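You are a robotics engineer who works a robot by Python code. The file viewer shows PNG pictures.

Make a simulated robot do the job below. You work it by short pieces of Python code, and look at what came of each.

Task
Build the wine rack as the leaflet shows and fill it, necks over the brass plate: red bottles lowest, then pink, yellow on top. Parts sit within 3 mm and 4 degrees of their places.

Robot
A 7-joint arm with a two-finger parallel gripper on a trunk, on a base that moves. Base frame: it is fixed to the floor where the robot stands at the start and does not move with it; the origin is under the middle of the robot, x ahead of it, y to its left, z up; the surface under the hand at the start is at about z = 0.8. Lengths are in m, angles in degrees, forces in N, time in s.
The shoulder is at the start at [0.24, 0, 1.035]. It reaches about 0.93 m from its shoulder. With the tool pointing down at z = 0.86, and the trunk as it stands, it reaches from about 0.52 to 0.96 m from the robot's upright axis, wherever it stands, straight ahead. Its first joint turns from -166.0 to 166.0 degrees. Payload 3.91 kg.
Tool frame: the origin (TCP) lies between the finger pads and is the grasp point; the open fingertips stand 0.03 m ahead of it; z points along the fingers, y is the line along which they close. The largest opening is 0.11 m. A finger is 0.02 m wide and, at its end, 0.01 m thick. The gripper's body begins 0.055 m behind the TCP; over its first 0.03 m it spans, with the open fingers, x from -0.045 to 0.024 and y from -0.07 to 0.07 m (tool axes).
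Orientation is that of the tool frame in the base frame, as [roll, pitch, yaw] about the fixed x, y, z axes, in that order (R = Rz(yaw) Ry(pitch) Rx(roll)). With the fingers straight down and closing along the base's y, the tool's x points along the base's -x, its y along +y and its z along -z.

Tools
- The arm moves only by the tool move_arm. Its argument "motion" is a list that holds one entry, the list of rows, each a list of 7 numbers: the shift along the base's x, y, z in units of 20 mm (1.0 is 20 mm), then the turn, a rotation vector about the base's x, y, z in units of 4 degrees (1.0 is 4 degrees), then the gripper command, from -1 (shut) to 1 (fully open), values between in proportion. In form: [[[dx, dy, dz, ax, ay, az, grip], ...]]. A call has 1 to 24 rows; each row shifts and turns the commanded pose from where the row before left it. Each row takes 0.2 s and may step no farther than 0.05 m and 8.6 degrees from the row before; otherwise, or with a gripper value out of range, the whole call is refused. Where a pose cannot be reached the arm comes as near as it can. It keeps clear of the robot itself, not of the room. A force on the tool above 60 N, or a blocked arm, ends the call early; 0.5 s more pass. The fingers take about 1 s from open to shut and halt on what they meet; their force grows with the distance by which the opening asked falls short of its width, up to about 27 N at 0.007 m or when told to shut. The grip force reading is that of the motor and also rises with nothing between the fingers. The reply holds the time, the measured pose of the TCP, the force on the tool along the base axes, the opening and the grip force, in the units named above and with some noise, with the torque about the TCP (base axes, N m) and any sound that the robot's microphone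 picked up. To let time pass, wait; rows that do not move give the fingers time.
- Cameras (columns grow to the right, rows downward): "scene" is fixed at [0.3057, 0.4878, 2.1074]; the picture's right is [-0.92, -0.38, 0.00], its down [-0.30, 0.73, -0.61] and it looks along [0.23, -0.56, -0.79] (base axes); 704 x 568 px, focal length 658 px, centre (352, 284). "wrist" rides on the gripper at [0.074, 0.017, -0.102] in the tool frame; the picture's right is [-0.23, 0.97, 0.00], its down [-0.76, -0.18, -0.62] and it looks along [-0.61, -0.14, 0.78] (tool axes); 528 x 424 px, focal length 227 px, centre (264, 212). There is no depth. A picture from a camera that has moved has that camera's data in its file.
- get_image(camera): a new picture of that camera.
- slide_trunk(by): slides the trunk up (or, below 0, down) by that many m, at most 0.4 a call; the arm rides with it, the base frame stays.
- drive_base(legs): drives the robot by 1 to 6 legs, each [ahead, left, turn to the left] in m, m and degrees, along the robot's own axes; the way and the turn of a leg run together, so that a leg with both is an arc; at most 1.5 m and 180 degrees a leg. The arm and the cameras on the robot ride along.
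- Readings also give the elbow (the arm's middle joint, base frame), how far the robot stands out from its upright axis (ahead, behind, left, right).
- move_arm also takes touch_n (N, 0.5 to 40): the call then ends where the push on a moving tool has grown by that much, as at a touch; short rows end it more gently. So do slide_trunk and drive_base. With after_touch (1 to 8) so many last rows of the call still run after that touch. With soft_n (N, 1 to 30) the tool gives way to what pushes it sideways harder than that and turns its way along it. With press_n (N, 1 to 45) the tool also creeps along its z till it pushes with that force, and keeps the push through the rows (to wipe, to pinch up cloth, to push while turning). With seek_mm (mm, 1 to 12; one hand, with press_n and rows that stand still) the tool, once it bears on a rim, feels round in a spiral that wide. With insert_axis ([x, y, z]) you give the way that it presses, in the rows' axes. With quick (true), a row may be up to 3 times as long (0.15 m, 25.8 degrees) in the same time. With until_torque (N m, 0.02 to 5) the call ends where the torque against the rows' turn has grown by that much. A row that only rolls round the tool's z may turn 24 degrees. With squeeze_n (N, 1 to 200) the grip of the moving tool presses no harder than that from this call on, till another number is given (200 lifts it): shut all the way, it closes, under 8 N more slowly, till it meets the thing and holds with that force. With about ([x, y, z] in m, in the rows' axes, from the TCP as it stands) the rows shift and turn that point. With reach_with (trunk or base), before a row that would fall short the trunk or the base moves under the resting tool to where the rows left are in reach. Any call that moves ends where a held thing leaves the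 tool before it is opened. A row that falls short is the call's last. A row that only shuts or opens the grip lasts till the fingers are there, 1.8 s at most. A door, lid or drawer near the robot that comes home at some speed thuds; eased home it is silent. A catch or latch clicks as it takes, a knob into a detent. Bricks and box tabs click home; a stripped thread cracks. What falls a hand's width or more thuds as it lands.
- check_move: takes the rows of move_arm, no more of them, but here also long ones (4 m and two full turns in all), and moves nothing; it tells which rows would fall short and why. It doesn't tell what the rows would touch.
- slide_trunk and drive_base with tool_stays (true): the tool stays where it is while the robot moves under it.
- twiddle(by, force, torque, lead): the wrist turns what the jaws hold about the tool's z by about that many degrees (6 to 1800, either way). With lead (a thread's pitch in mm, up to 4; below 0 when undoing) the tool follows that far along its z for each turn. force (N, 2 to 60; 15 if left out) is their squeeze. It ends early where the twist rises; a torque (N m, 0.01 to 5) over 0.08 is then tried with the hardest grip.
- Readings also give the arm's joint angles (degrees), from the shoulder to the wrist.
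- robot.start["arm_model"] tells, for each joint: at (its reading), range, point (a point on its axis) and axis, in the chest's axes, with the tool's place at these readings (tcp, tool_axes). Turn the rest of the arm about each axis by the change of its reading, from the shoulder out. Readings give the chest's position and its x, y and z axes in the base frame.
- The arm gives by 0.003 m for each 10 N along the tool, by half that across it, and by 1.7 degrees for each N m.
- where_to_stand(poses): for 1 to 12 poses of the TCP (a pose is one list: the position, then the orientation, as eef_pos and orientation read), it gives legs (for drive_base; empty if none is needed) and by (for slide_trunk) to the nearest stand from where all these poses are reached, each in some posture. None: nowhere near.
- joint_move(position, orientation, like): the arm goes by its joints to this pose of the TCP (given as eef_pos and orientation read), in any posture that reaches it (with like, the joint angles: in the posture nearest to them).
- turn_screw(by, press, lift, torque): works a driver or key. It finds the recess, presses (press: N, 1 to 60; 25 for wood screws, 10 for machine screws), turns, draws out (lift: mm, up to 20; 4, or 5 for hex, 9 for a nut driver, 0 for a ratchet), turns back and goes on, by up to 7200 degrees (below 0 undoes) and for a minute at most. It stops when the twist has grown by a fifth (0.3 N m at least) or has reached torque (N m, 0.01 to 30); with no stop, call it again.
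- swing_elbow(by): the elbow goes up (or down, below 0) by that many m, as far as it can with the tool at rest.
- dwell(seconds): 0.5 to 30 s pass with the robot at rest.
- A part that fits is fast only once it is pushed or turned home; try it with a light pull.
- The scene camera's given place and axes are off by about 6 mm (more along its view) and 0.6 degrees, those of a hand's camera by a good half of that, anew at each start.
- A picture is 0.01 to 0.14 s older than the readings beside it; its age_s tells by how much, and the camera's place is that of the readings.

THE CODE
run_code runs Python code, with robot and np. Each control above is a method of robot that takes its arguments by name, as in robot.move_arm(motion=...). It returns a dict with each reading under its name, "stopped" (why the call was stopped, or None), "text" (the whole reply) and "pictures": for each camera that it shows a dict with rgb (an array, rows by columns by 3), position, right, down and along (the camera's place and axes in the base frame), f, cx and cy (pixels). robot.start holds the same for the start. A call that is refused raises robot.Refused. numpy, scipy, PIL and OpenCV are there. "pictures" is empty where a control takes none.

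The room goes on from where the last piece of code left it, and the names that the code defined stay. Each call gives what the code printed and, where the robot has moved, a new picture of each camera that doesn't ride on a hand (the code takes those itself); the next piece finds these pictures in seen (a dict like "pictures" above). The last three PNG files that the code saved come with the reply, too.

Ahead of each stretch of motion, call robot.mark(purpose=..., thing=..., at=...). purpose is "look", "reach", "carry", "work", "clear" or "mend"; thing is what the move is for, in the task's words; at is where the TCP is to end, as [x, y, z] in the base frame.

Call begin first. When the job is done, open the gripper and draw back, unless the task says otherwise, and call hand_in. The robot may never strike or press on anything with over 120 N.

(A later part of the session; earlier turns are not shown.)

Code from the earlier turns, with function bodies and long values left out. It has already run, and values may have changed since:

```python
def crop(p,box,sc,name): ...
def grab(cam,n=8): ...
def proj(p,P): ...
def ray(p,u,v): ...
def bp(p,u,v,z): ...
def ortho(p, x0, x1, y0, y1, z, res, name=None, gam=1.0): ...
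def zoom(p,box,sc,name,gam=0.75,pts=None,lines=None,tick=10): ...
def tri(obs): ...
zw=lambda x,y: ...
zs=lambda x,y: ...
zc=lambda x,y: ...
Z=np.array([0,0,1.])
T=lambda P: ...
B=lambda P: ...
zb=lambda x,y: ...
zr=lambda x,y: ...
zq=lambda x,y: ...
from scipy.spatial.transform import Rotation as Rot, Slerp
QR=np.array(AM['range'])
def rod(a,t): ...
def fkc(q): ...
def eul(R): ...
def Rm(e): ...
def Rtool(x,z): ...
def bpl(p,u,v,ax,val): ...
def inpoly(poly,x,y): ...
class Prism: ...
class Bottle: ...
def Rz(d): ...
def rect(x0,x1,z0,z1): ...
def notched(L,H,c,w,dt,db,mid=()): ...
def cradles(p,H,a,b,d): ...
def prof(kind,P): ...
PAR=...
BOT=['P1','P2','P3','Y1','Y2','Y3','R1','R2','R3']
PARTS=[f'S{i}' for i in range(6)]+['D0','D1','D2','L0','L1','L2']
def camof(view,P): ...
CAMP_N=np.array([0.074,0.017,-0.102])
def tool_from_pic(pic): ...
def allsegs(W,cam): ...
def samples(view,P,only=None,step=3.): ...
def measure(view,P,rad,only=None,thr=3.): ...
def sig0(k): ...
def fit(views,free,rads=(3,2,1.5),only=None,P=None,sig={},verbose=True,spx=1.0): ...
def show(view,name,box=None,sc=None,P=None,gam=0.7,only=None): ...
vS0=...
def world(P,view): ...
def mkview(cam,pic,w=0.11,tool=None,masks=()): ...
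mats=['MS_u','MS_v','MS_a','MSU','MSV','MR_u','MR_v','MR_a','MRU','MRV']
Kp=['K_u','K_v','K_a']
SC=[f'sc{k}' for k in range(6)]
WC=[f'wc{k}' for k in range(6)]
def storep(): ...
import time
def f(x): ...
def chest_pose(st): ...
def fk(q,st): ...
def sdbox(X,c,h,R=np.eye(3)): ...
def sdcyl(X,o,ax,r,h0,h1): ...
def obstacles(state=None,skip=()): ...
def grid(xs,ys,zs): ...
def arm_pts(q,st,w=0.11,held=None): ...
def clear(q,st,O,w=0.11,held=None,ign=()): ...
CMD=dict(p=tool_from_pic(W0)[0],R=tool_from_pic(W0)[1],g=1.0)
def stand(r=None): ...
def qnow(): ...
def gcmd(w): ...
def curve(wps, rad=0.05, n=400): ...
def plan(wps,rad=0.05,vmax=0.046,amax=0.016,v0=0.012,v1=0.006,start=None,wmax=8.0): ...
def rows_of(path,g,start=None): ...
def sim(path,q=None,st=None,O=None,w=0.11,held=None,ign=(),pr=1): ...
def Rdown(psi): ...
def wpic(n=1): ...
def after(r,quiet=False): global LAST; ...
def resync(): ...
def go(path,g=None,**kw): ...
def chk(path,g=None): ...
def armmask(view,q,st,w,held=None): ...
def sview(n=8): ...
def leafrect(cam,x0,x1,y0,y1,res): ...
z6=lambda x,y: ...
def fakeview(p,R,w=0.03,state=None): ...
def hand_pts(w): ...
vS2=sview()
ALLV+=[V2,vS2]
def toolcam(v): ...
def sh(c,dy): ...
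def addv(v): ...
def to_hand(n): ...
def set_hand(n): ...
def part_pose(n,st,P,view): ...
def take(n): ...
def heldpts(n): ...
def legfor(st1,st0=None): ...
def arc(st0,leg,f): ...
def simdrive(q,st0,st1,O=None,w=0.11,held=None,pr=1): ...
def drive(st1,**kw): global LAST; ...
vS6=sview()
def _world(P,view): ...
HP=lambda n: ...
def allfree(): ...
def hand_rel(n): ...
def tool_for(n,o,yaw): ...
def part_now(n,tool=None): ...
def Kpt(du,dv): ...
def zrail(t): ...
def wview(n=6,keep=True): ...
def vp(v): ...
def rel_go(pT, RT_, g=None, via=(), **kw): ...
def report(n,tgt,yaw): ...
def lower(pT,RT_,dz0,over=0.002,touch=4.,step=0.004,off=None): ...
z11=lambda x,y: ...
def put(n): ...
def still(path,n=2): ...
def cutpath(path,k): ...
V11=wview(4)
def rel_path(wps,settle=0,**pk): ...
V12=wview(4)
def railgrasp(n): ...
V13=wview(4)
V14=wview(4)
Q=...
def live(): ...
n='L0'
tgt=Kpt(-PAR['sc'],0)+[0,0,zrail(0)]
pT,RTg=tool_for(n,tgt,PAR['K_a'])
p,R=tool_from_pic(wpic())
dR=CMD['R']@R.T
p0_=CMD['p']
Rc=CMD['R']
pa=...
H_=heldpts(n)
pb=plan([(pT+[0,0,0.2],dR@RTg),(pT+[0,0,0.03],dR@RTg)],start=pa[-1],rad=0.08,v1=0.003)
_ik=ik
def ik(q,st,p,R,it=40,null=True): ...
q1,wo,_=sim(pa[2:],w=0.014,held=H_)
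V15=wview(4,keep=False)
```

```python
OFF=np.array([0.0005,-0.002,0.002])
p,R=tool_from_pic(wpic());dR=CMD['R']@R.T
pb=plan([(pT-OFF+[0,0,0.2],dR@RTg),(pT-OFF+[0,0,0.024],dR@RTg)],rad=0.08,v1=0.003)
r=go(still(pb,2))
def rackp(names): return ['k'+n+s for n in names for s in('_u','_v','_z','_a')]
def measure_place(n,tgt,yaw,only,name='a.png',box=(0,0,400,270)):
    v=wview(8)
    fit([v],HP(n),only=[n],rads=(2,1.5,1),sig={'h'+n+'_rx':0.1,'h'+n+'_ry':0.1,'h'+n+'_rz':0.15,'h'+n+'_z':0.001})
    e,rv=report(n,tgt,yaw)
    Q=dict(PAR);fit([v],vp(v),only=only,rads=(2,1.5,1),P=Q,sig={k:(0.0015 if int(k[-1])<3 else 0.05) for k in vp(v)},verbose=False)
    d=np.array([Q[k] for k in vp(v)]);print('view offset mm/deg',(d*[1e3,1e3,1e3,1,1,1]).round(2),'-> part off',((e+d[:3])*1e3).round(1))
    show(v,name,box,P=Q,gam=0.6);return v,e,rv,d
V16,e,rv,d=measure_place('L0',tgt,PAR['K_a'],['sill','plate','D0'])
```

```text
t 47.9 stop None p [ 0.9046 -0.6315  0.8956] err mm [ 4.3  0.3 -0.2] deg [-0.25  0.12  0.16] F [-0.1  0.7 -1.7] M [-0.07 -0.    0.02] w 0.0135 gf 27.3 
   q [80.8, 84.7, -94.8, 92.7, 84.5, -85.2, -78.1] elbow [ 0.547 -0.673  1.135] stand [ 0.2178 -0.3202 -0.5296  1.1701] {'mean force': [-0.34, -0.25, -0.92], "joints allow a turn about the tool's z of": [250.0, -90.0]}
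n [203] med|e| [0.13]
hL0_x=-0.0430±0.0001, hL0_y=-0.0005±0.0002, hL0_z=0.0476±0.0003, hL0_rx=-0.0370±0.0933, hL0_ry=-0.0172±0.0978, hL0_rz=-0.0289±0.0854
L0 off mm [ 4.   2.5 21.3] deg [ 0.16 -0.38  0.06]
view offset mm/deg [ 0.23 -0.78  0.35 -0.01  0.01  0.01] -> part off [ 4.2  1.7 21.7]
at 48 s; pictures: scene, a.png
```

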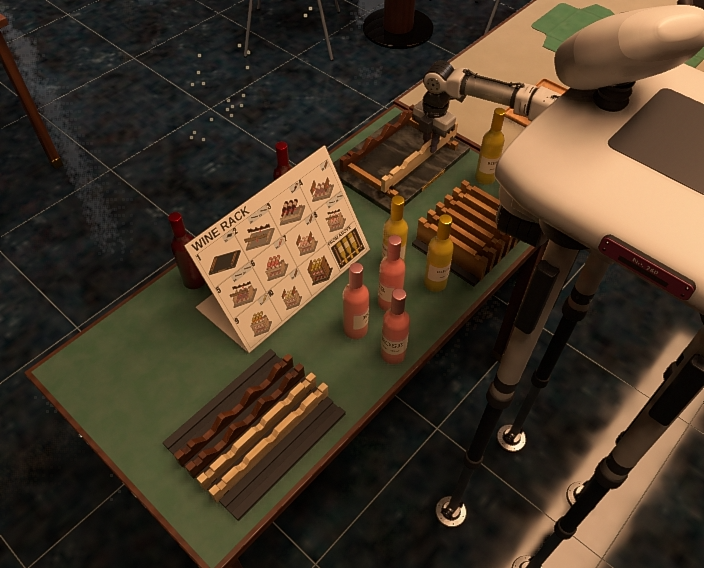

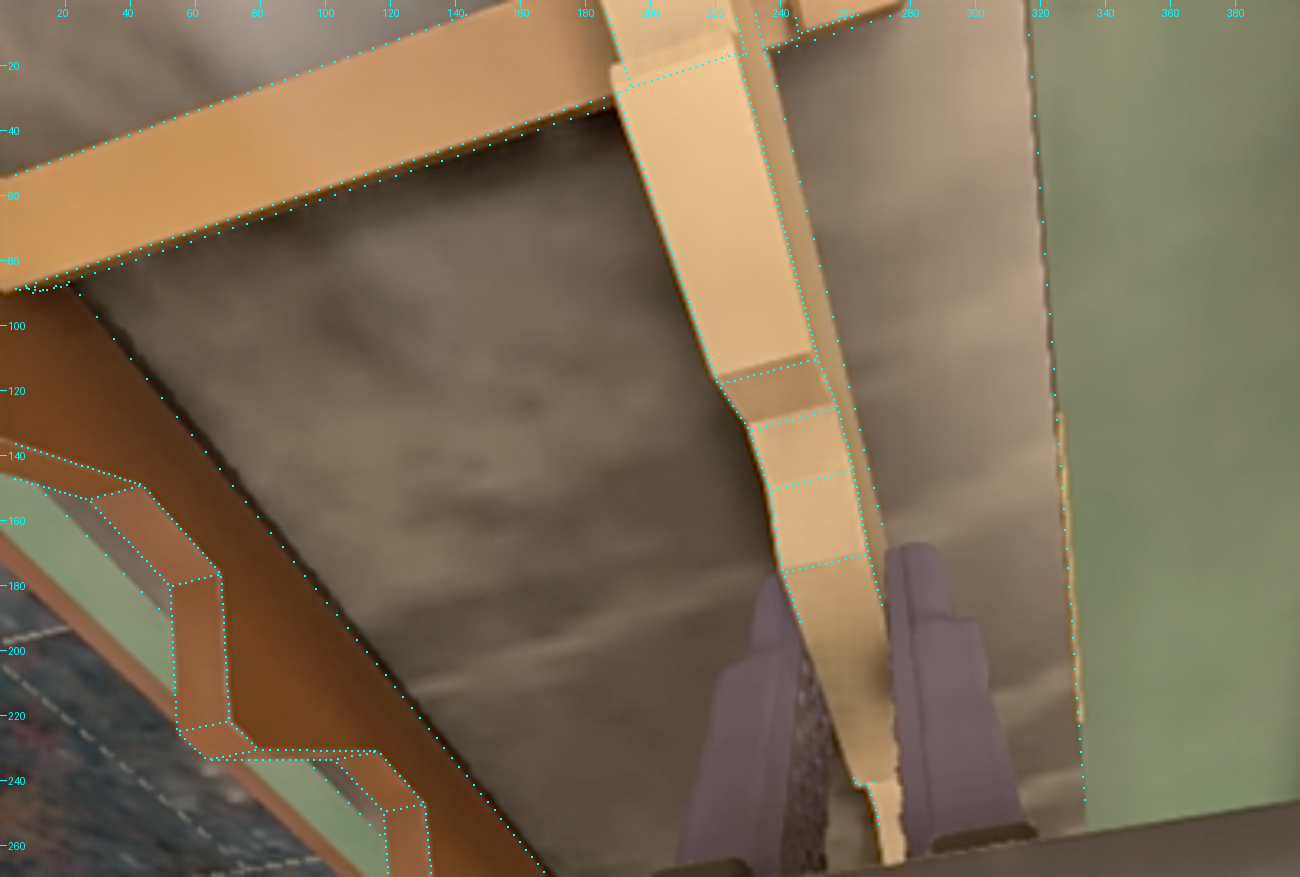

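```python
zoom(V16['pic'],(170,0,290,60),11,'a.png',gam=1.0)
zoom(V12['pic'],(0,0,160,100),8,'b.png',gam=1.0)
c=camof(V16,PAR);o,rv=part_now('L0');ztop=o[2]+PAR['gH']
for q in [(188,20),(225,9),(189,27)]: print((Rz(-rv[2])@(bp(c,*q,ztop)-o)*1e3).round(1))
show(V16,'c.png',(170,0,290,140),gam=1.0)
```

```text
[   6.  -128.6   44. ]
[  -7.6 -128.3   44. ]
[   6.5 -126.8   44. ]
at 48 s; pictures: a.png, b.png, c.png
```

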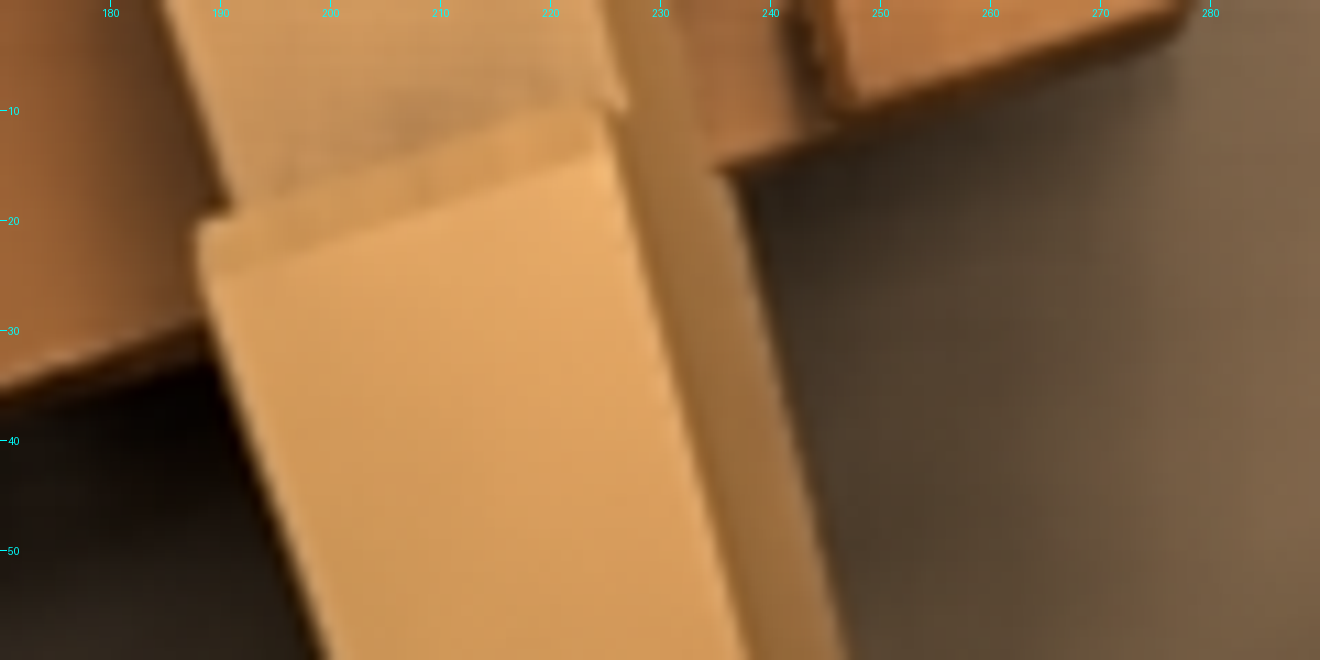

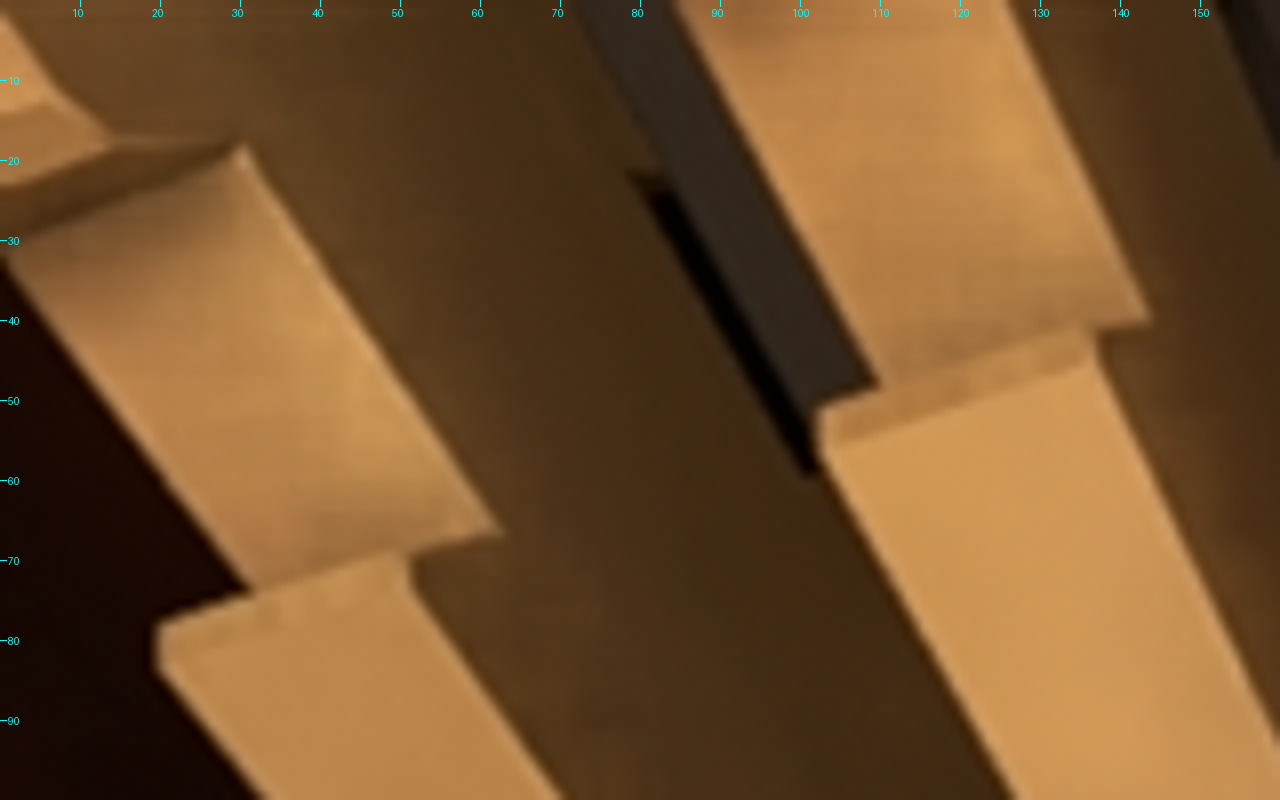

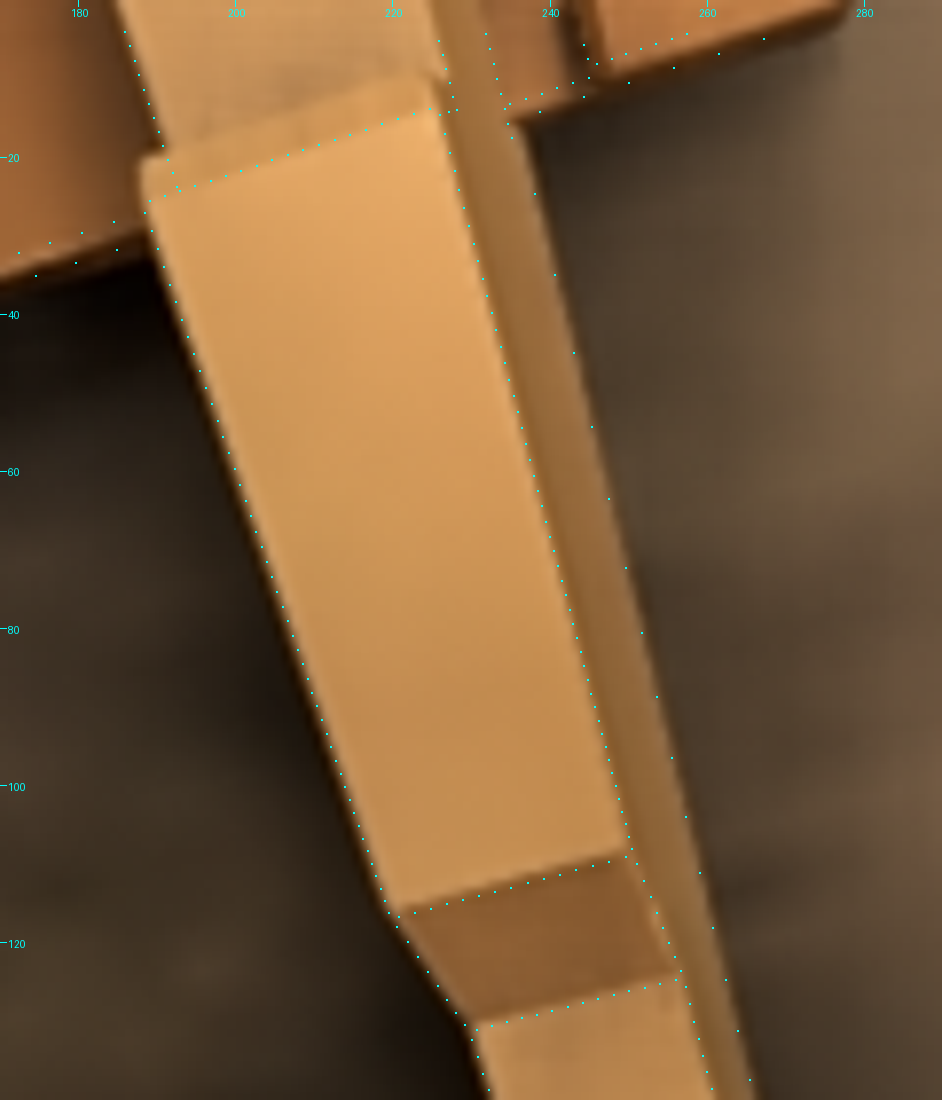

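```python
def notched(L,H,c,w,dt,db,mid=(),ch=None):
    k=CH[0];h=w/2
    bot=[(-L/2,0)]
    if db:
        for x in(-c,c): bot+=[(x-h-k,0),(x-h,k),(x-h,db),(x+h,db),(x+h,k),(x+h+k,0)]
    tp=lambda x:[(x+h+k,H),(x+h,H-k),(x+h,H-dt),(x-h,H-dt),(x-h,H-k),(x-h-k,H)]
    return bot+[(L/2,0),(L/2,H)]+tp(c)+list(mid)+tp(-c)+[(-L/2,H)]
CH=[0.0015];_prof=prof
def prof(kind,P):
    CH[0]=P['ch'];return _prof(kind,P)
PAR.update(ch=0.0015,nw=0.015,hL0_x=-0.0422,hL0_z=0.0465)
dims2=['th','nw','ch','nd','sL','sc','lH','pt','rL','rc','bp','da','db','dd','ga','gb','gd','pU','pV','mt','sH','mh']
for v in live():
    if v['cam']=='wrist': v['rs']=1.5
t0=time.time()
wv=[v for v in live() if v['cam']=='wrist'];sv=[vS0,vS2,vS6]
VPl=sum([vp(v) for v in wv],[])
fr=SC+WC+['zt']+dims2+mats+Kp+[n+s for n in PARTS for s in('_u','_v','_a')]+[n+s for n in BOT for s in('_u','_v')]+VPl+['hD0_x','hD0_y','hD0_z','hD0_rz','hL0_x','hL0_y','hL0_z','hL0_rz']+rackp(['D0'])
def sig0(k,_s=sig0):
    if k[0]=='v' and k[1].isdigit(): return 0.0006 if int(k[-1])<3 else 0.06
    return _s(k)
fit(wv+sv,fr,rads=(1.,0.8),sig=dict(ch=0.0005,nw=0.001));print(time.time()-t0)
print((np.array([PAR[k] for k in VPl]).reshape(-1,6)*[1e3,1e3,1e3,1,1,1]).round(2))
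```

```text
n [1401, 1392, 1243, 837, 929, 642, 1214, 591, 237, 239, 242, 920, 1081, 860, 1896, 1867, 1779] med|e| [0.22, 0.19, 0.17, 0.2, 0.17, 0.23, 0.2, 0.26, 0.17, 0.22, 0.2, 0.16, 0.14, 0.19, 0.14, 0.14, 0.14]
sc0=0.0016±0.0013, sc1=-0.0019±0.0019, sc2=-0.0008±0.0021, sc3=-0.3588±0.0403, sc4=0.0286±0.0446, sc5=-0.0463±0.0315, wc0=-0.0001±0.0004, wc1=-0.0024±0.0016, wc2=-0.0007±0.0020, wc3=0.2234±0.0324, wc4=-0.0705±0.0314, wc5=0.5709±0.0314, zt=0.8025±0.0026, th=0.0140±0.0000, nw=0.0147±0.0001, ch=0.0014±0.0001, nd=0.0081±0.0001, sL=0.2048±0.0002, sc=0.0775±0.0001, lH=0.0223±0.0003, pt=0.0184±0.0003, rL=0.3198±0.0003, rc=0.1350±0.0001, bp=0.0801±0.0001, da=0.0355±0.0001, db=0.0111±0.0000, dd=0.0245±0.0001, ga=0.0150±0.0001, gb=0.0050±0.0001, gd=0.0099±0.0001, pU=0.2489±0.0003, pV=0.3494±0.0005, mt=0.0045±0.0002, sH=0.0755±0.0002, mh=0.0122±0.0002, MS_u=0.6522±0.0005, MS_v=-0.4865±0.0005, MS_a=-0.3033±0.0961, MSU=0.1997±0.0004, MSV=0.2348±0.0004, MR_u=0.6759±0.0005, MR_v=0.2529±0.0005, MR_a=-0.3067±0.0533, MRU=0.2347±0.0002, MRV=0.3097±0.0005, K_u=0.9790±0.0005, K_v=-0.5914±0.0005, K_a=-0.2244±0.0559, S0_u=0.6523±0.0005, S0_v=-0.3970±0.0004, S0_a=-0.3882±0.1078, S1_u=0.6523±0.0005, S1_v=-0.4329±0.0004, S1_a=-0.3696±0.1085, S2_u=0.6521±0.0005, S2_v=-0.4689±0.0005, S2_a=-0.3604±0.1123, S3_u=0.6520±0.0005, S3_v=-0.5048±0.0005, S3_a=-0.3397±0.1229, S4_u=0.6518±0.0005, S4_v=-0.5407±0.0005, S4_a=-0.2534±0.1204, S5_u=0.6517±0.0005, S5_v=-0.5766±0.0005, S5_a=-0.2265±0.1195, D0_u=0.7656±0.0005, D0_v=0.2525±0.0005, D0_a=-0.2678±0.0615, D1_u=0.7297±0.0005, D1_v=0.2526±0.0005, D1_a=-0.3227±0.0605, D2_u=0.6937±0.0005, D2_v=0.2528±0.0005, D2_a=-0.3006±0.0512, L0_u=0.5859±0.0005, L0_v=0.2533±0.0005, L0_a=-0.2997±0.0501, L1_u=0.6218±0.0005, L1_v=0.2531±0.0005, L1_a=-0.2948±0.0454,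 L2_u=0.6578±0.0005, L2_v=0.2530±0.0005, L2_a=-0.2541±0.0471, P1_u=0.5783±0.0005, P1_v=-0.0859±0.0006, P2_u=0.6875±0.0005, P2_v=-0.0781±0.0005, P3_u=0.6772±0.0005, P3_v=-0.1912±0.0005, Y1_u=0.6325±0.0005, Y1_v=-0.3133±0.0005, Y2_u=0.7480±0.0005, Y2_v=-0.2874±0.0005, Y3_u=0.7559±0.0007, Y3_v=-0.7043±0.0008, R1_u=0.6568±0.0007, R1_v=-0.7224±0.0008, R2_u=1.0735±0.0076, R2_v=-0.2383±0.0064, R3_u=1.0817±0.0014, R3_v=0.0823±0.0009, hD0_x=-0.0365±0.0005, hD0_y=-0.0005±0.0005, hD0_z=0.0428±0.0026, hD0_rz=-0.0440±0.0593, hL0_x=-0.0422±0.0005, hL0_y=-0.0000±0.0005, hL0_z=0.0459±0.0026, hL0_rz=-0.0588±0.1207, kD0_u=1.0567±0.0008, kD0_v=-0.5908±0.0006, kD0_z=0.8275±0.0027, kD0_a=-0.4041±0.2050
32.2318058013916
[[ 0.02  0.3  -0.47  0.01  0.    0.04]
 [-0.03 -0.14  0.25  0.01  0.02 -0.  ]
 [ 0.11 -0.05  0.15 -0.02  0.   -0.08]
 [-0.2   0.15  0.28  0.02  0.01  0.07]
 [-0.49 -0.02 -0.29 -0.01 -0.01 -0.03]
 [ 0.09  0.06  0.24  0.02  0.01  0.  ]
 [ 0.13  0.   -0.17  0.05  0.01 -0.03]
 [ 0.03  0.08 -0.61 -0.05 -0.04 -0.04]
 [ 0.07  0.    0.29  0.   -0.    0.  ]
 [ 0.12  0.03 -0.27 -0.01 -0.   -0.  ]
 [ 0.08 -0.    0.08  0.01  0.01 -0.01]
 [ 0.15 -0.11  0.11  0.01 -0.03 -0.01]
 [ 0.29 -0.31  0.05 -0.01  0.02  0.03]
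 [-0.26  0.08  0.32  0.01 -0.    0.04]]
at 48 s; pictures: none, as the robot has not moved
```

```python
_worldb=world
def vtool(view,P):
    i=view.get('id')
    if i is None or f'v{i}_0' not in P or view.get('p') is None: return view
    dR=Rot.from_rotvec(np.radians([P[f'v{i}_{k}'] for k in(3,4,5)])).as_matrix();c=view['p']+view['R']@CAMP_N
    return dict(view,p=c+np.array([P[f'v{i}_{k}'] for k in range(3)])+dR@(view['p']-c),R=dR@view['R'])
def world(P,view): return _worldb(P,vtool(view,P))
def measure_place(n,tgt,yaw,only,name='a.png',box=(0,0,400,270),v=None):
    v=v or wview(8);v['rs']=1.5;h='h'+n
    fit([v],[h+'_x',h+'_y',h+'_z',h+'_rz']+vp(v),only=only+[n],rads=(2.5,1.5,1),sig={h+'_rz':0.1,h+'_z':0.001,h+'_x':0.002,h+'_y':0.0004},verbose=False)
    e,rv=report(n,tgt,yaw);w=vtool(v,PAR);o,rv2=part_now(n,(w['p'],w['R']));e2=o-tgt;rv2=rv2-[0,0,yaw]
    print('   hand',[round(PAR[h+k],4) for k in('_x','_y','_z','_rz')],'seen off mm',(e2*1e3).round(1),'deg',rv2.round(2))
    show(v,name,box,gam=0.6);return v,(e+2*e2)/3,(rv+rv2)/2
tgt=Kpt(-PAR['sc'],0)+[0,0,zrail(0)]
_,e,rv=measure_place('L0',tgt,PAR['K_a'],['sill','plate','D0'],v=V16)
def nudge(e,rv,dz,n=2,settle=2):
    p=CMD['p']+[-e[0],-e[1],dz];R=Rot.from_rotvec(-np.radians(rv)).as_matrix()@CMD['R'];sl=Slerp([0,1],Rot.from_matrix([CMD['R'],R]))
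    return still([(CMD['p']+(p-CMD['p'])*f,sl(f).as_matrix()) for f in np.arange(1,n+1)/n],settle)
r=go(nudge(e,rv,0.0195-e[2]))
V17,e,rv=measure_place('L0',tgt,PAR['K_a'],['sill','plate','D0'])
```

```text
L0 off mm [ 3.9  1.7 22.3] deg [ 0.16 -0.38  0.09]
   hand [-0.0421, -0.0003, 0.0461, -0.0602] seen off mm [ 3.1  0.8 22.9] deg [ 0.14 -0.38  0.13]
t 48.8 stop None p [ 0.9006 -0.6347  0.8935] err mm [ 3.6 -1.8  0.9] deg [0.09 0.12 0.24] F [ 0.3 -0.2 -0.8] M [-0.05 -0.01  0.01] w 0.0135 gf 26.7 
   q [81.3, 84.4, -94.9, 92.8, 84.6, -85.3, -78.5] elbow [ 0.541 -0.673  1.134] stand [ 0.2178 -0.3202 -0.5296  1.1701] {'mean force': [0.42, 0.09, -1.39], "joints allow a turn about the tool's z of": [250.0, -90.0]}
L0 off mm [-0.4 -1.3 20.4] deg [0.34 0.   0.03]
   hand [-0.0421, -0.0003, 0.0461, -0.0424] seen off mm [-1.2 -0.5 20.5] deg [0.37 0.01 0.09]
at 49 s; pictures: scene, a.png
```

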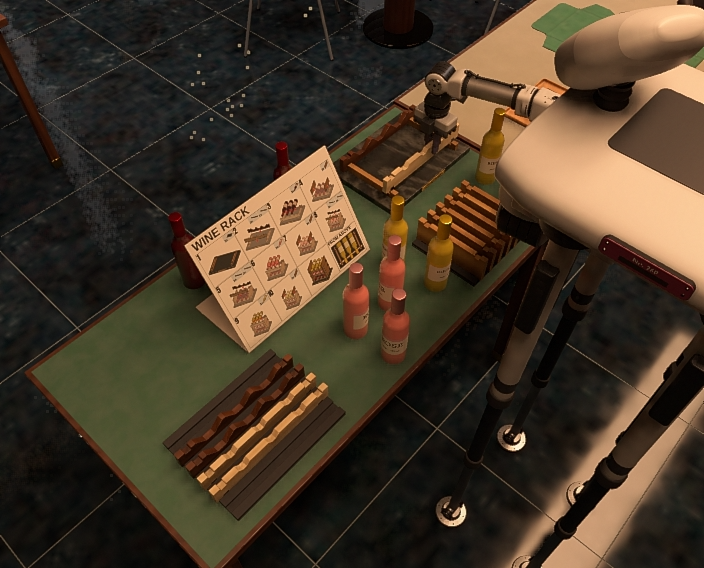

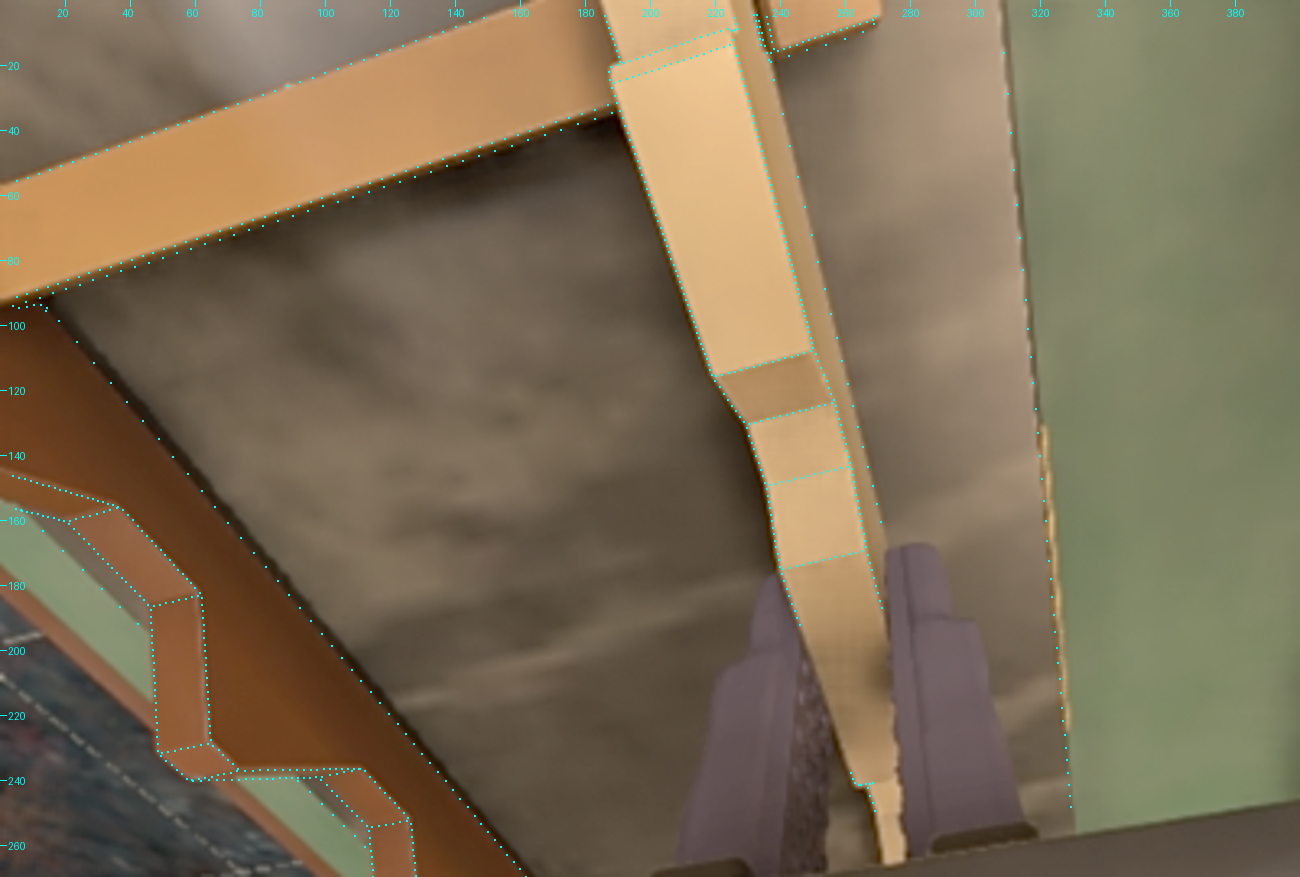

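```python
def seat(e,rv,touch=8.,over=0.004,step=0.003):
    R=Rot.from_rotvec(-np.radians(rv)).as_matrix()@CMD['R'];p=CMD['p']+[-e[0],-e[1],0]
    zs=[0.0005,0.002]+list(np.arange(0.002+step,e[2]+over+step*.5,step))
    path=[(p-[0,0,z],R) for z in zs]
    r=go(still(path,1),touch_n=touch)
    if r['stopped']:
        pm,_=tool_from_pic(wpic());CMD['p']=np.array([CMD['p'][0],CMD['p'][1],pm[2]-0.001])
    return r
r=seat(e,rv)
V18,e,rv=measure_place('L0',tgt,PAR['K_a'],['sill','plate','D0'])
```

```text
t 51.0 stop None p [ 0.9013 -0.6329  0.8739] err mm [ 3.4 -0.7  4.2] deg [-0.05  0.5   0.33] F [-1.3  0.7  3.8] M [-0.02 -0.01  0.  ] w 0.0135 gf 27.3 
   q [80.7, 83.4, -96.9, 92.0, 83.1, -83.7, -78.3] elbow [ 0.549 -0.672  1.126] stand [ 0.2167 -0.3202 -0.5296  1.1694] {"joints allow a turn about the tool's z of": [260.0, -90.0]}
L0 off mm [-0.   0.1  0.4] deg [-0.15  0.37  0.03]
   hand [-0.0421, -0.0003, 0.0461, -0.0077] seen off mm [-1.  -0.2  0.5] deg [-0.16  0.38  0.06]
at 51 s; pictures: scene, a.png
```

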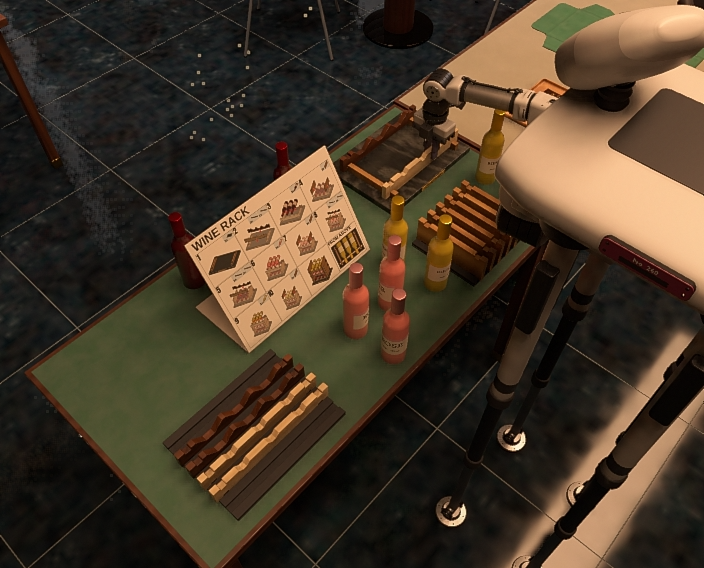

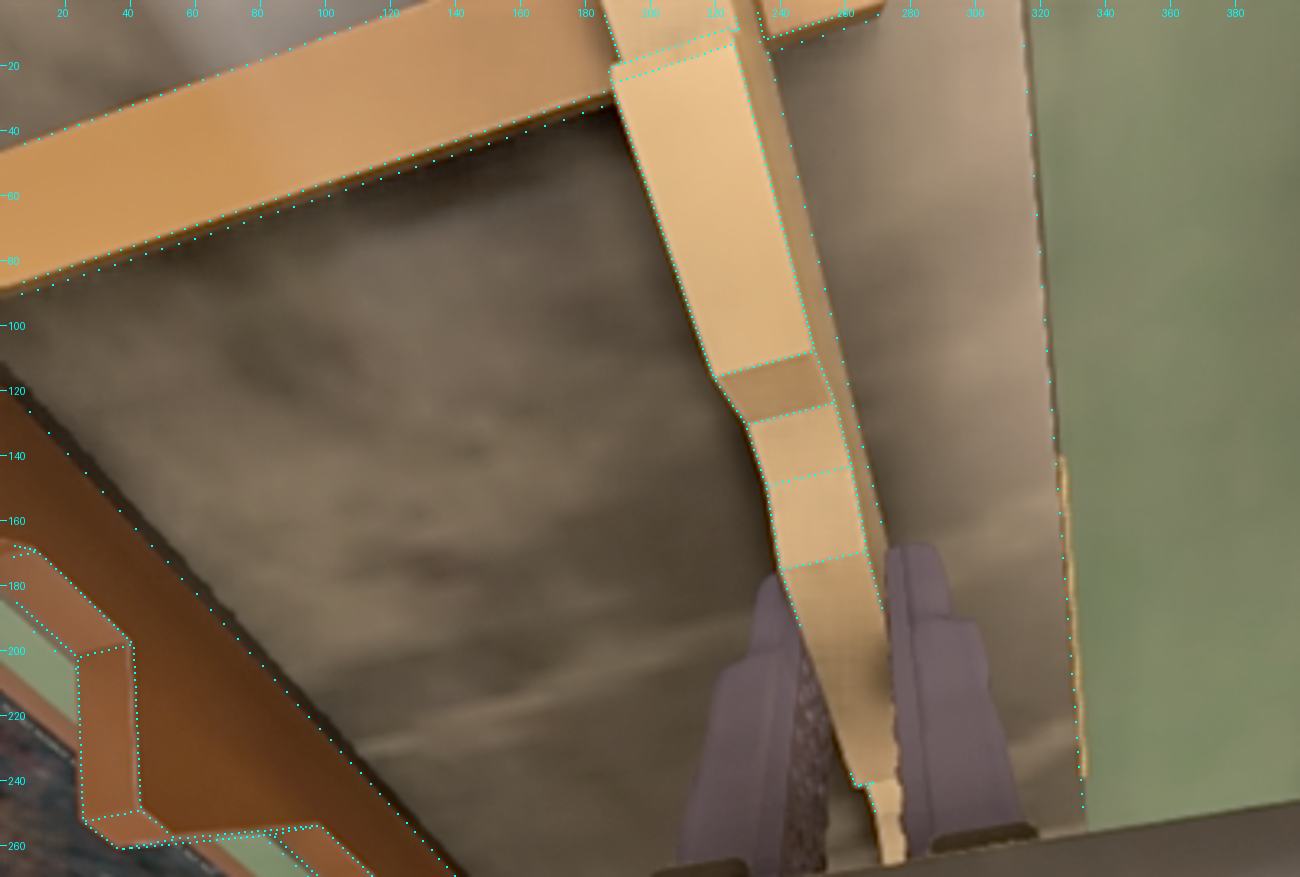

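```python
put('L0')
def Rpick(h,phi):
    h,phi=np.radians(h),np.radians(phi);return Rtool([0,0,1],[np.cos(h)*np.cos(phi),np.sin(h)*np.cos(phi),-np.sin(phi)])
def Rplace(phi,yaw=None):
    phi=np.radians(phi);return Rz(PAR['K_a'] if yaw is None else yaw)@Rtool([-1,0,0],[np.sin(phi),0,-np.cos(phi)])
SG=0.10;DG=0.004
def pickpose(n,h,phi,s=SG):
    R=Rpick(h,phi);return np.array([PAR[n+'_u'],PAR[n+'_v'],PAR['zt']+s])-R[:,2]*DG,R
def zaxis(t): return zrail(t)+PAR['dH']+0.0055
def placepose(t,slot,phi,s=SG):
    R=Rplace(phi);return Kpt(PAR['bH']/2-s,slot*PAR['bp'])+[0,0,zaxis(t)]-R[:,2]*DG,R
def bheld(phi,s=SG):
    t=np.radians(phi);ax=np.array([np.cos(t),0,-np.sin(t)]);o=np.array([0,0,DG])-ax*s
    c=np.linspace(0,2*np.pi,9)[:-1];e=np.cross(ax,[0,1,0]);ring=0.029*(np.cos(c)[:,None]*e+np.sin(c)[:,None]*np.array([0,1,0]))
    return [(o+ax*np.linspace(0.03,0.15,7)[:,None],0.029),(o+ring,0.0),(o+ax*np.linspace(0.18,0.22,4)[:,None],0.015)]
def stand_sh(u,v,h=0,z=1.169): return (u-0.24*np.cos(np.radians(h)),v-0.24*np.sin(np.radians(h)),h,z)
def hand_clear(p,R,O,w=0.09,held=None):
    L=[(n,X@R.T+p,r) for n,X,r in hand_pts(w)]+[('wrist',(p-R[:,2]*0.205)[None],0.06)]
    if held: L+=[('held',X@R.T+p,r) for X,r in held]
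    X=np.concatenate([l[1] for l in L]);r=np.concatenate([[l[2]]*len(l[1]) for l in L]);nm=sum([[l[0]]*len(l[1]) for l in L],[]);best=(9,)
    for k,f in O.items():
        d=f(X)-r;i=d.argmin()
        if d[i]<best[0]: best=(round(float(d[i]),3),nm[i],k)
    return best
gone=[]
for n in ['R1','R2','R3','P1','P2','P3','Y1','Y2','Y3']:
    O=obstacles(skip=gone+[n]+(['table']))
    print(n,' '.join(f"{h}:{hand_clear(*pickpose(n,h,25),O)[0]*100:.0f}" for h in range(-120,121,15)));gone.append(n)
```

```text
R1 -120:-2 -105:-1 -90:1 -75:1 -60:1 -45:2 -30:3 -15:4 0:5 15:6 30:4 45:3 60:2 75:1 90:2 105:1 120:-0
R2 -120:9 -105:6 -90:4 -75:1 -60:-3 -45:-6 -30:-4 -15:-4 0:-4 15:-4 30:-2 45:1 60:3 75:5 90:6 105:6 120:6
R3 -120:10 -105:8 -90:6 -75:5 -60:3 -45:2 -30:-2 -15:-4 0:-5 15:-4 30:-4 45:-6 60:-2 75:2 90:6 105:9 120:11
P1 -120:-1 -105:0 -90:2 -75:2 -60:2 -45:3 -30:4 -15:5 0:6 15:6 30:5 45:3 60:2 75:2 90:-2 105:-4 120:-4
P2 -120:5 -105:6 -90:7 -75:6 -60:4 -45:3 -30:3 -15:3 0:2 15:1 30:-1 45:-3 60:-3 75:-5 90:-5 105:-5 120:-3
P3 -120:3 -105:4 -90:5 -75:6 -60:5 -45:4 -30:4 -15:4 0:2 15:1 30:-2 45:-3 60:-5 75:-5 90:-3 105:-3 120:-5
Y1 -120:-1 -105:1 -90:2 -75:3 -60:3 -45:3 -30:2 -15:2 0:1 15:0 30:0 45:0 60:0 75:0 90:0 105:0 120:0
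Y2 -120:2 -105:3 -90:5 -75:6 -60:6 -45:5 -30:5 -15:5 0:3 15:2 30:1 45:0 60:1 75:2 90:2 105:1 120:1
Y3 -120:2 -105:2 -90:2 -75:2 -60:2 -45:1 -30:2 -15:3 0:5 15:6 30:7 45:7 60:8 75:8 90:7 105:5 120:4
at 51 s; pictures: none, as the robot has not moved
```

```python
def body_clear(q,st,w=0.09,held=None):
    L=arm_pts(q,st,w,held);Rc=Rz(st[2]);o=np.array([st[0],st[1],0]);best=(9,'','')
    for n,X,r in L:
        if n=='upper': X=X[3:];r=0.042
        if n=='elbow': r=0.06
        Y=(X-o)@Rc;d=sdbox(Y,np.array([0,0,st[3]+0.22]),np.array([0.2,0.2,0.115]))
        d=np.minimum(d,sdbox(Y,np.array([0.1,0,st[3]+0.42]),np.array([0.17,0.1,0.09])))
        for sy in(-1,1): d=np.minimum(d,sdcyl(Y,np.array([0.12,sy*0.158,0]),Z,0.035,0,st[3]+0.12))
        if n not in('upper','elbow','fore'): d=np.minimum(d,sdcyl(Y,np.array([0.24,0,0]),Z,0.075,st[3]-0.07,st[3]+0.12))
        d=float(d.min()-r)
        if d<best[0]: best=(round(d,3),n,'self')
    return best
def sim2(path,q,st,O,w=0.09,held=None,skip0=0,skip1=0,Oend=None):
    worst=(9,);me=0;mdq=0;ws=(9,);Q=[]
    for i,(p,R) in enumerate(path):
        q0=q;q,e=ik(q,st,p,R);me=max(me,e);mdq=max(mdq,abs(q-q0).max());Q.append(q)
        near=i<skip0 or i>=len(path)-skip1
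        c=clear(q,st,O,w,None if near else held,ign=('fing',) if near else ());b=body_clear(q,st,w,held)
        if c[0]<worst[0]: worst=c+(i,)
        if b[0]<ws[0]: ws=b+(i,)
    Q=np.array(Q);lim=float(np.minimum(Q-QR[:,0],QR[:,1]-Q).min())
    return dict(q=q,worst=worst,self=ws,err=round(me,4),dq=round(mdq),n=len(path),lim=round(lim),Q=Q)
def ps(r,t=''): print(t,{k:(v.round(0).tolist() if k=='q' else v) for k,v in r.items() if k!='Q'})
def mixR(R0,R1,f): return Slerp([0,1],Rot.from_matrix([R0,R1]))(f).as_matrix()
def hd(h): return np.array([np.cos(np.radians(h)),np.sin(np.radians(h)),0])
cur=(CMD['p'].copy(),CMD['R'].copy());stc=stand()
for phi in (20,25):
  for h in (70,85):
    pg,Rg=pickpose('R2',h,phi);pre=pg-Rg[:,2]*0.09
    pa=plan([(cur[0]+[0,0,0.07],cur[1]),(np.array([0.99,-0.5,1.02]),mixR(cur[1],Rg,.6)),(pre,Rg)],start=cur,rad=[0.04,0.1])
    O=obstacles();r1=sim2(pa,qnow(),stc,O,0.09,skip0=3);ps(r1,f'{phi} {h} reach')
    O=obstacles(skip=['R2']);r2=sim2(plan([(pg,Rg)],start=pa[-1]),r1['q'],stc,O);ps(r2,'   in')
    pp,Rp=placepose(0,1,phi)
    pc=plan([(pg+[0,0,0.03],Rg),(pg-hd(h)*0.1+[0,0,0.125],Rg),(pp+[0,0,0.12],Rp),(pp+[0,0,0.03],Rp)],start=(pg,Rg),rad=[0.02,0.07,0.07])
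    r3=sim2(pc,r2['q'],stc,O,0.058,bheld(phi),skip0=3,skip1=2);ps(r3,'   carry')
    r4=sim2(plan([(pp,Rp)],start=pc[-1]),r3['q'],stc,O,0.066,skip1=9);ps(r4,'   down')
```

```text
20 70 reach {'q': [50.0, 103.0, -133.0, 86.0, 33.0, 45.0, -127.0], 'worst': (0.033, 'fore', 'Y3', 0), 'self': (0.057, 'upper', 'self', 18), 'err': np.float64(0.2141), 'dq': 50, 'n': 25, 'lim': 0}
   in {'q': [41.0, 97.0, -131.0, 81.0, 35.0, 38.0, -128.0], 'worst': (0.041, 'body', 'D0', 1), 'self': (0.11, 'upper', 'self', 0), 'err': np.float64(0.0), 'dq': 3, 'n': 5, 'lim': 14}
   carry {'q': [66.0, 107.0, -115.0, 102.0, -89.0, 45.0, -144.0], 'worst': (0.02, 'palm', 'leaf', 2), 'self': (0.068, 'upper', 'self', 19), 'err': np.float64(0.0), 'dq': 8, 'n': 24, 'lim': 7}
   down {'q': [65.0, 105.0, -118.0, 101.0, -93.0, 43.0, -143.0], 'worst': (0.069, 'palm', 'L0', 2), 'self': (0.081, 'upper', 'self', 0), 'err': np.float64(0.0), 'dq': 1, 'n': 3, 'lim': 18}
20 85 reach {'q': [42.0, 97.0, -132.0, 65.0, 19.0, 66.0, -119.0], 'worst': (-0.025, 'elbow', 'S5', 16), 'self': (0.027, 'upper', 'self', 19), 'err': np.float64(0.327), 'dq': 92, 'n': 27, 'lim': 0}
   in {'q': [36.0, 94.0, -131.0, 67.0, 21.0, 57.0, -120.0], 'worst': (0.032, 'wrist', 'D0', 4), 'self': (0.126, 'upper', 'self', 0), 'err': np.float64(0.0), 'dq': 3, 'n': 5, 'lim': 15}
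   carry {'q': [66.0, 108.0, -117.0, 102.0, -88.0, 44.0, -144.0], 'worst': (0.032, 'held', 'D0', 20), 'self': (0.067, 'upper', 'self', 18), 'err': np.float64(0.0), 'dq': 9, 'n': 23, 'lim': 6}
   down {'q': [65.0, 106.0, -119.0, 101.0, -92.0, 42.0, -143.0], 'worst': (0.069, 'palm', 'L0', 2), 'self': (0.081, 'upper', 'self', 0), 'err': np.float64(0.0), 'dq': 1, 'n': 3, 'lim': 16}
25 70 reach {'q': [49.0, 107.0, -133.0, 87.0, 30.0, 42.0, -123.0], 'worst': (0.033, 'fore', 'Y3', 0), 'self': (0.056, 'upper', 'self', 18), 'err': np.float64(0.2054), 'dq': 67, 'n': 25, 'lim': 0}
   in {'q': [40.0, 100.0, -132.0, 83.0, 31.0, 35.0, -123.0], 'worst': (0.04, 'palm', 'leaf', 1), 'self': (0.107, 'upper', 'self', 0), 'err': np.float64(0.0), 'dq': 3, 'n': 5, 'lim': 14}
   carry {'q': [69.0, 106.0, -115.0, 105.0, -97.0, 42.0, -139.0], 'worst': (0.018, 'palm', 'leaf', 2), 'self': (0.065, 'upper', 'self', 19), 'err': np.float64(0.0), 'dq': 8, 'n': 24, 'lim': 7}
   down {'q': [68.0, 104.0, -118.0, 104.0, -101.0, 40.0, -137.0], 'worst': (0.061, 'cam', 'L0', 2), 'self': (0.079, 'upper', 'self', 0), 'err': np.float64(0.0), 'dq': 2, 'n': 3, 'lim': 19}
25 85 reach {'q': [42.0, 100.0, -132.0, 68.0, 16.0, 63.0, -116.0], 'worst': (-0.007, 'wrist', 'Y3', 19), 'self': (0.033, 'upper', 'self', 19), 'err': np.float64(0.3162), 'dq': 93, 'n': 27, 'lim': 0}
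   in {'q': [35.0, 96.0, -132.0, 68.0, 17.0, 54.0, -116.0], 'worst': (0.049, 'wrist', 'D0', 4), 'self': (0.122, 'upper', 'self', 0), 'err': np.float64(0.0), 'dq': 3, 'n': 5, 'lim': 15}
   carry {'q': [68.0, 107.0, -116.0, 105.0, -97.0, 41.0, -139.0], 'worst': (0.032, 'held', 'D0', 20), 'self': (0.065, 'upper', 'self', 18), 'err': np.float64(0.0), 'dq': 9, 'n': 23, 'lim': 6}
   down {'q': [67.0, 105.0, -118.0, 104.0, -101.0, 39.0, -137.0], 'worst': (0.061, 'cam', 'L0', 2), 'self': (0.079, 'upper', 'self', 0), 'err': np.float64(0.0), 'dq': 2, 'n': 3, 'lim': 18}
at 51 s; pictures: none, as the robot has not moved
```

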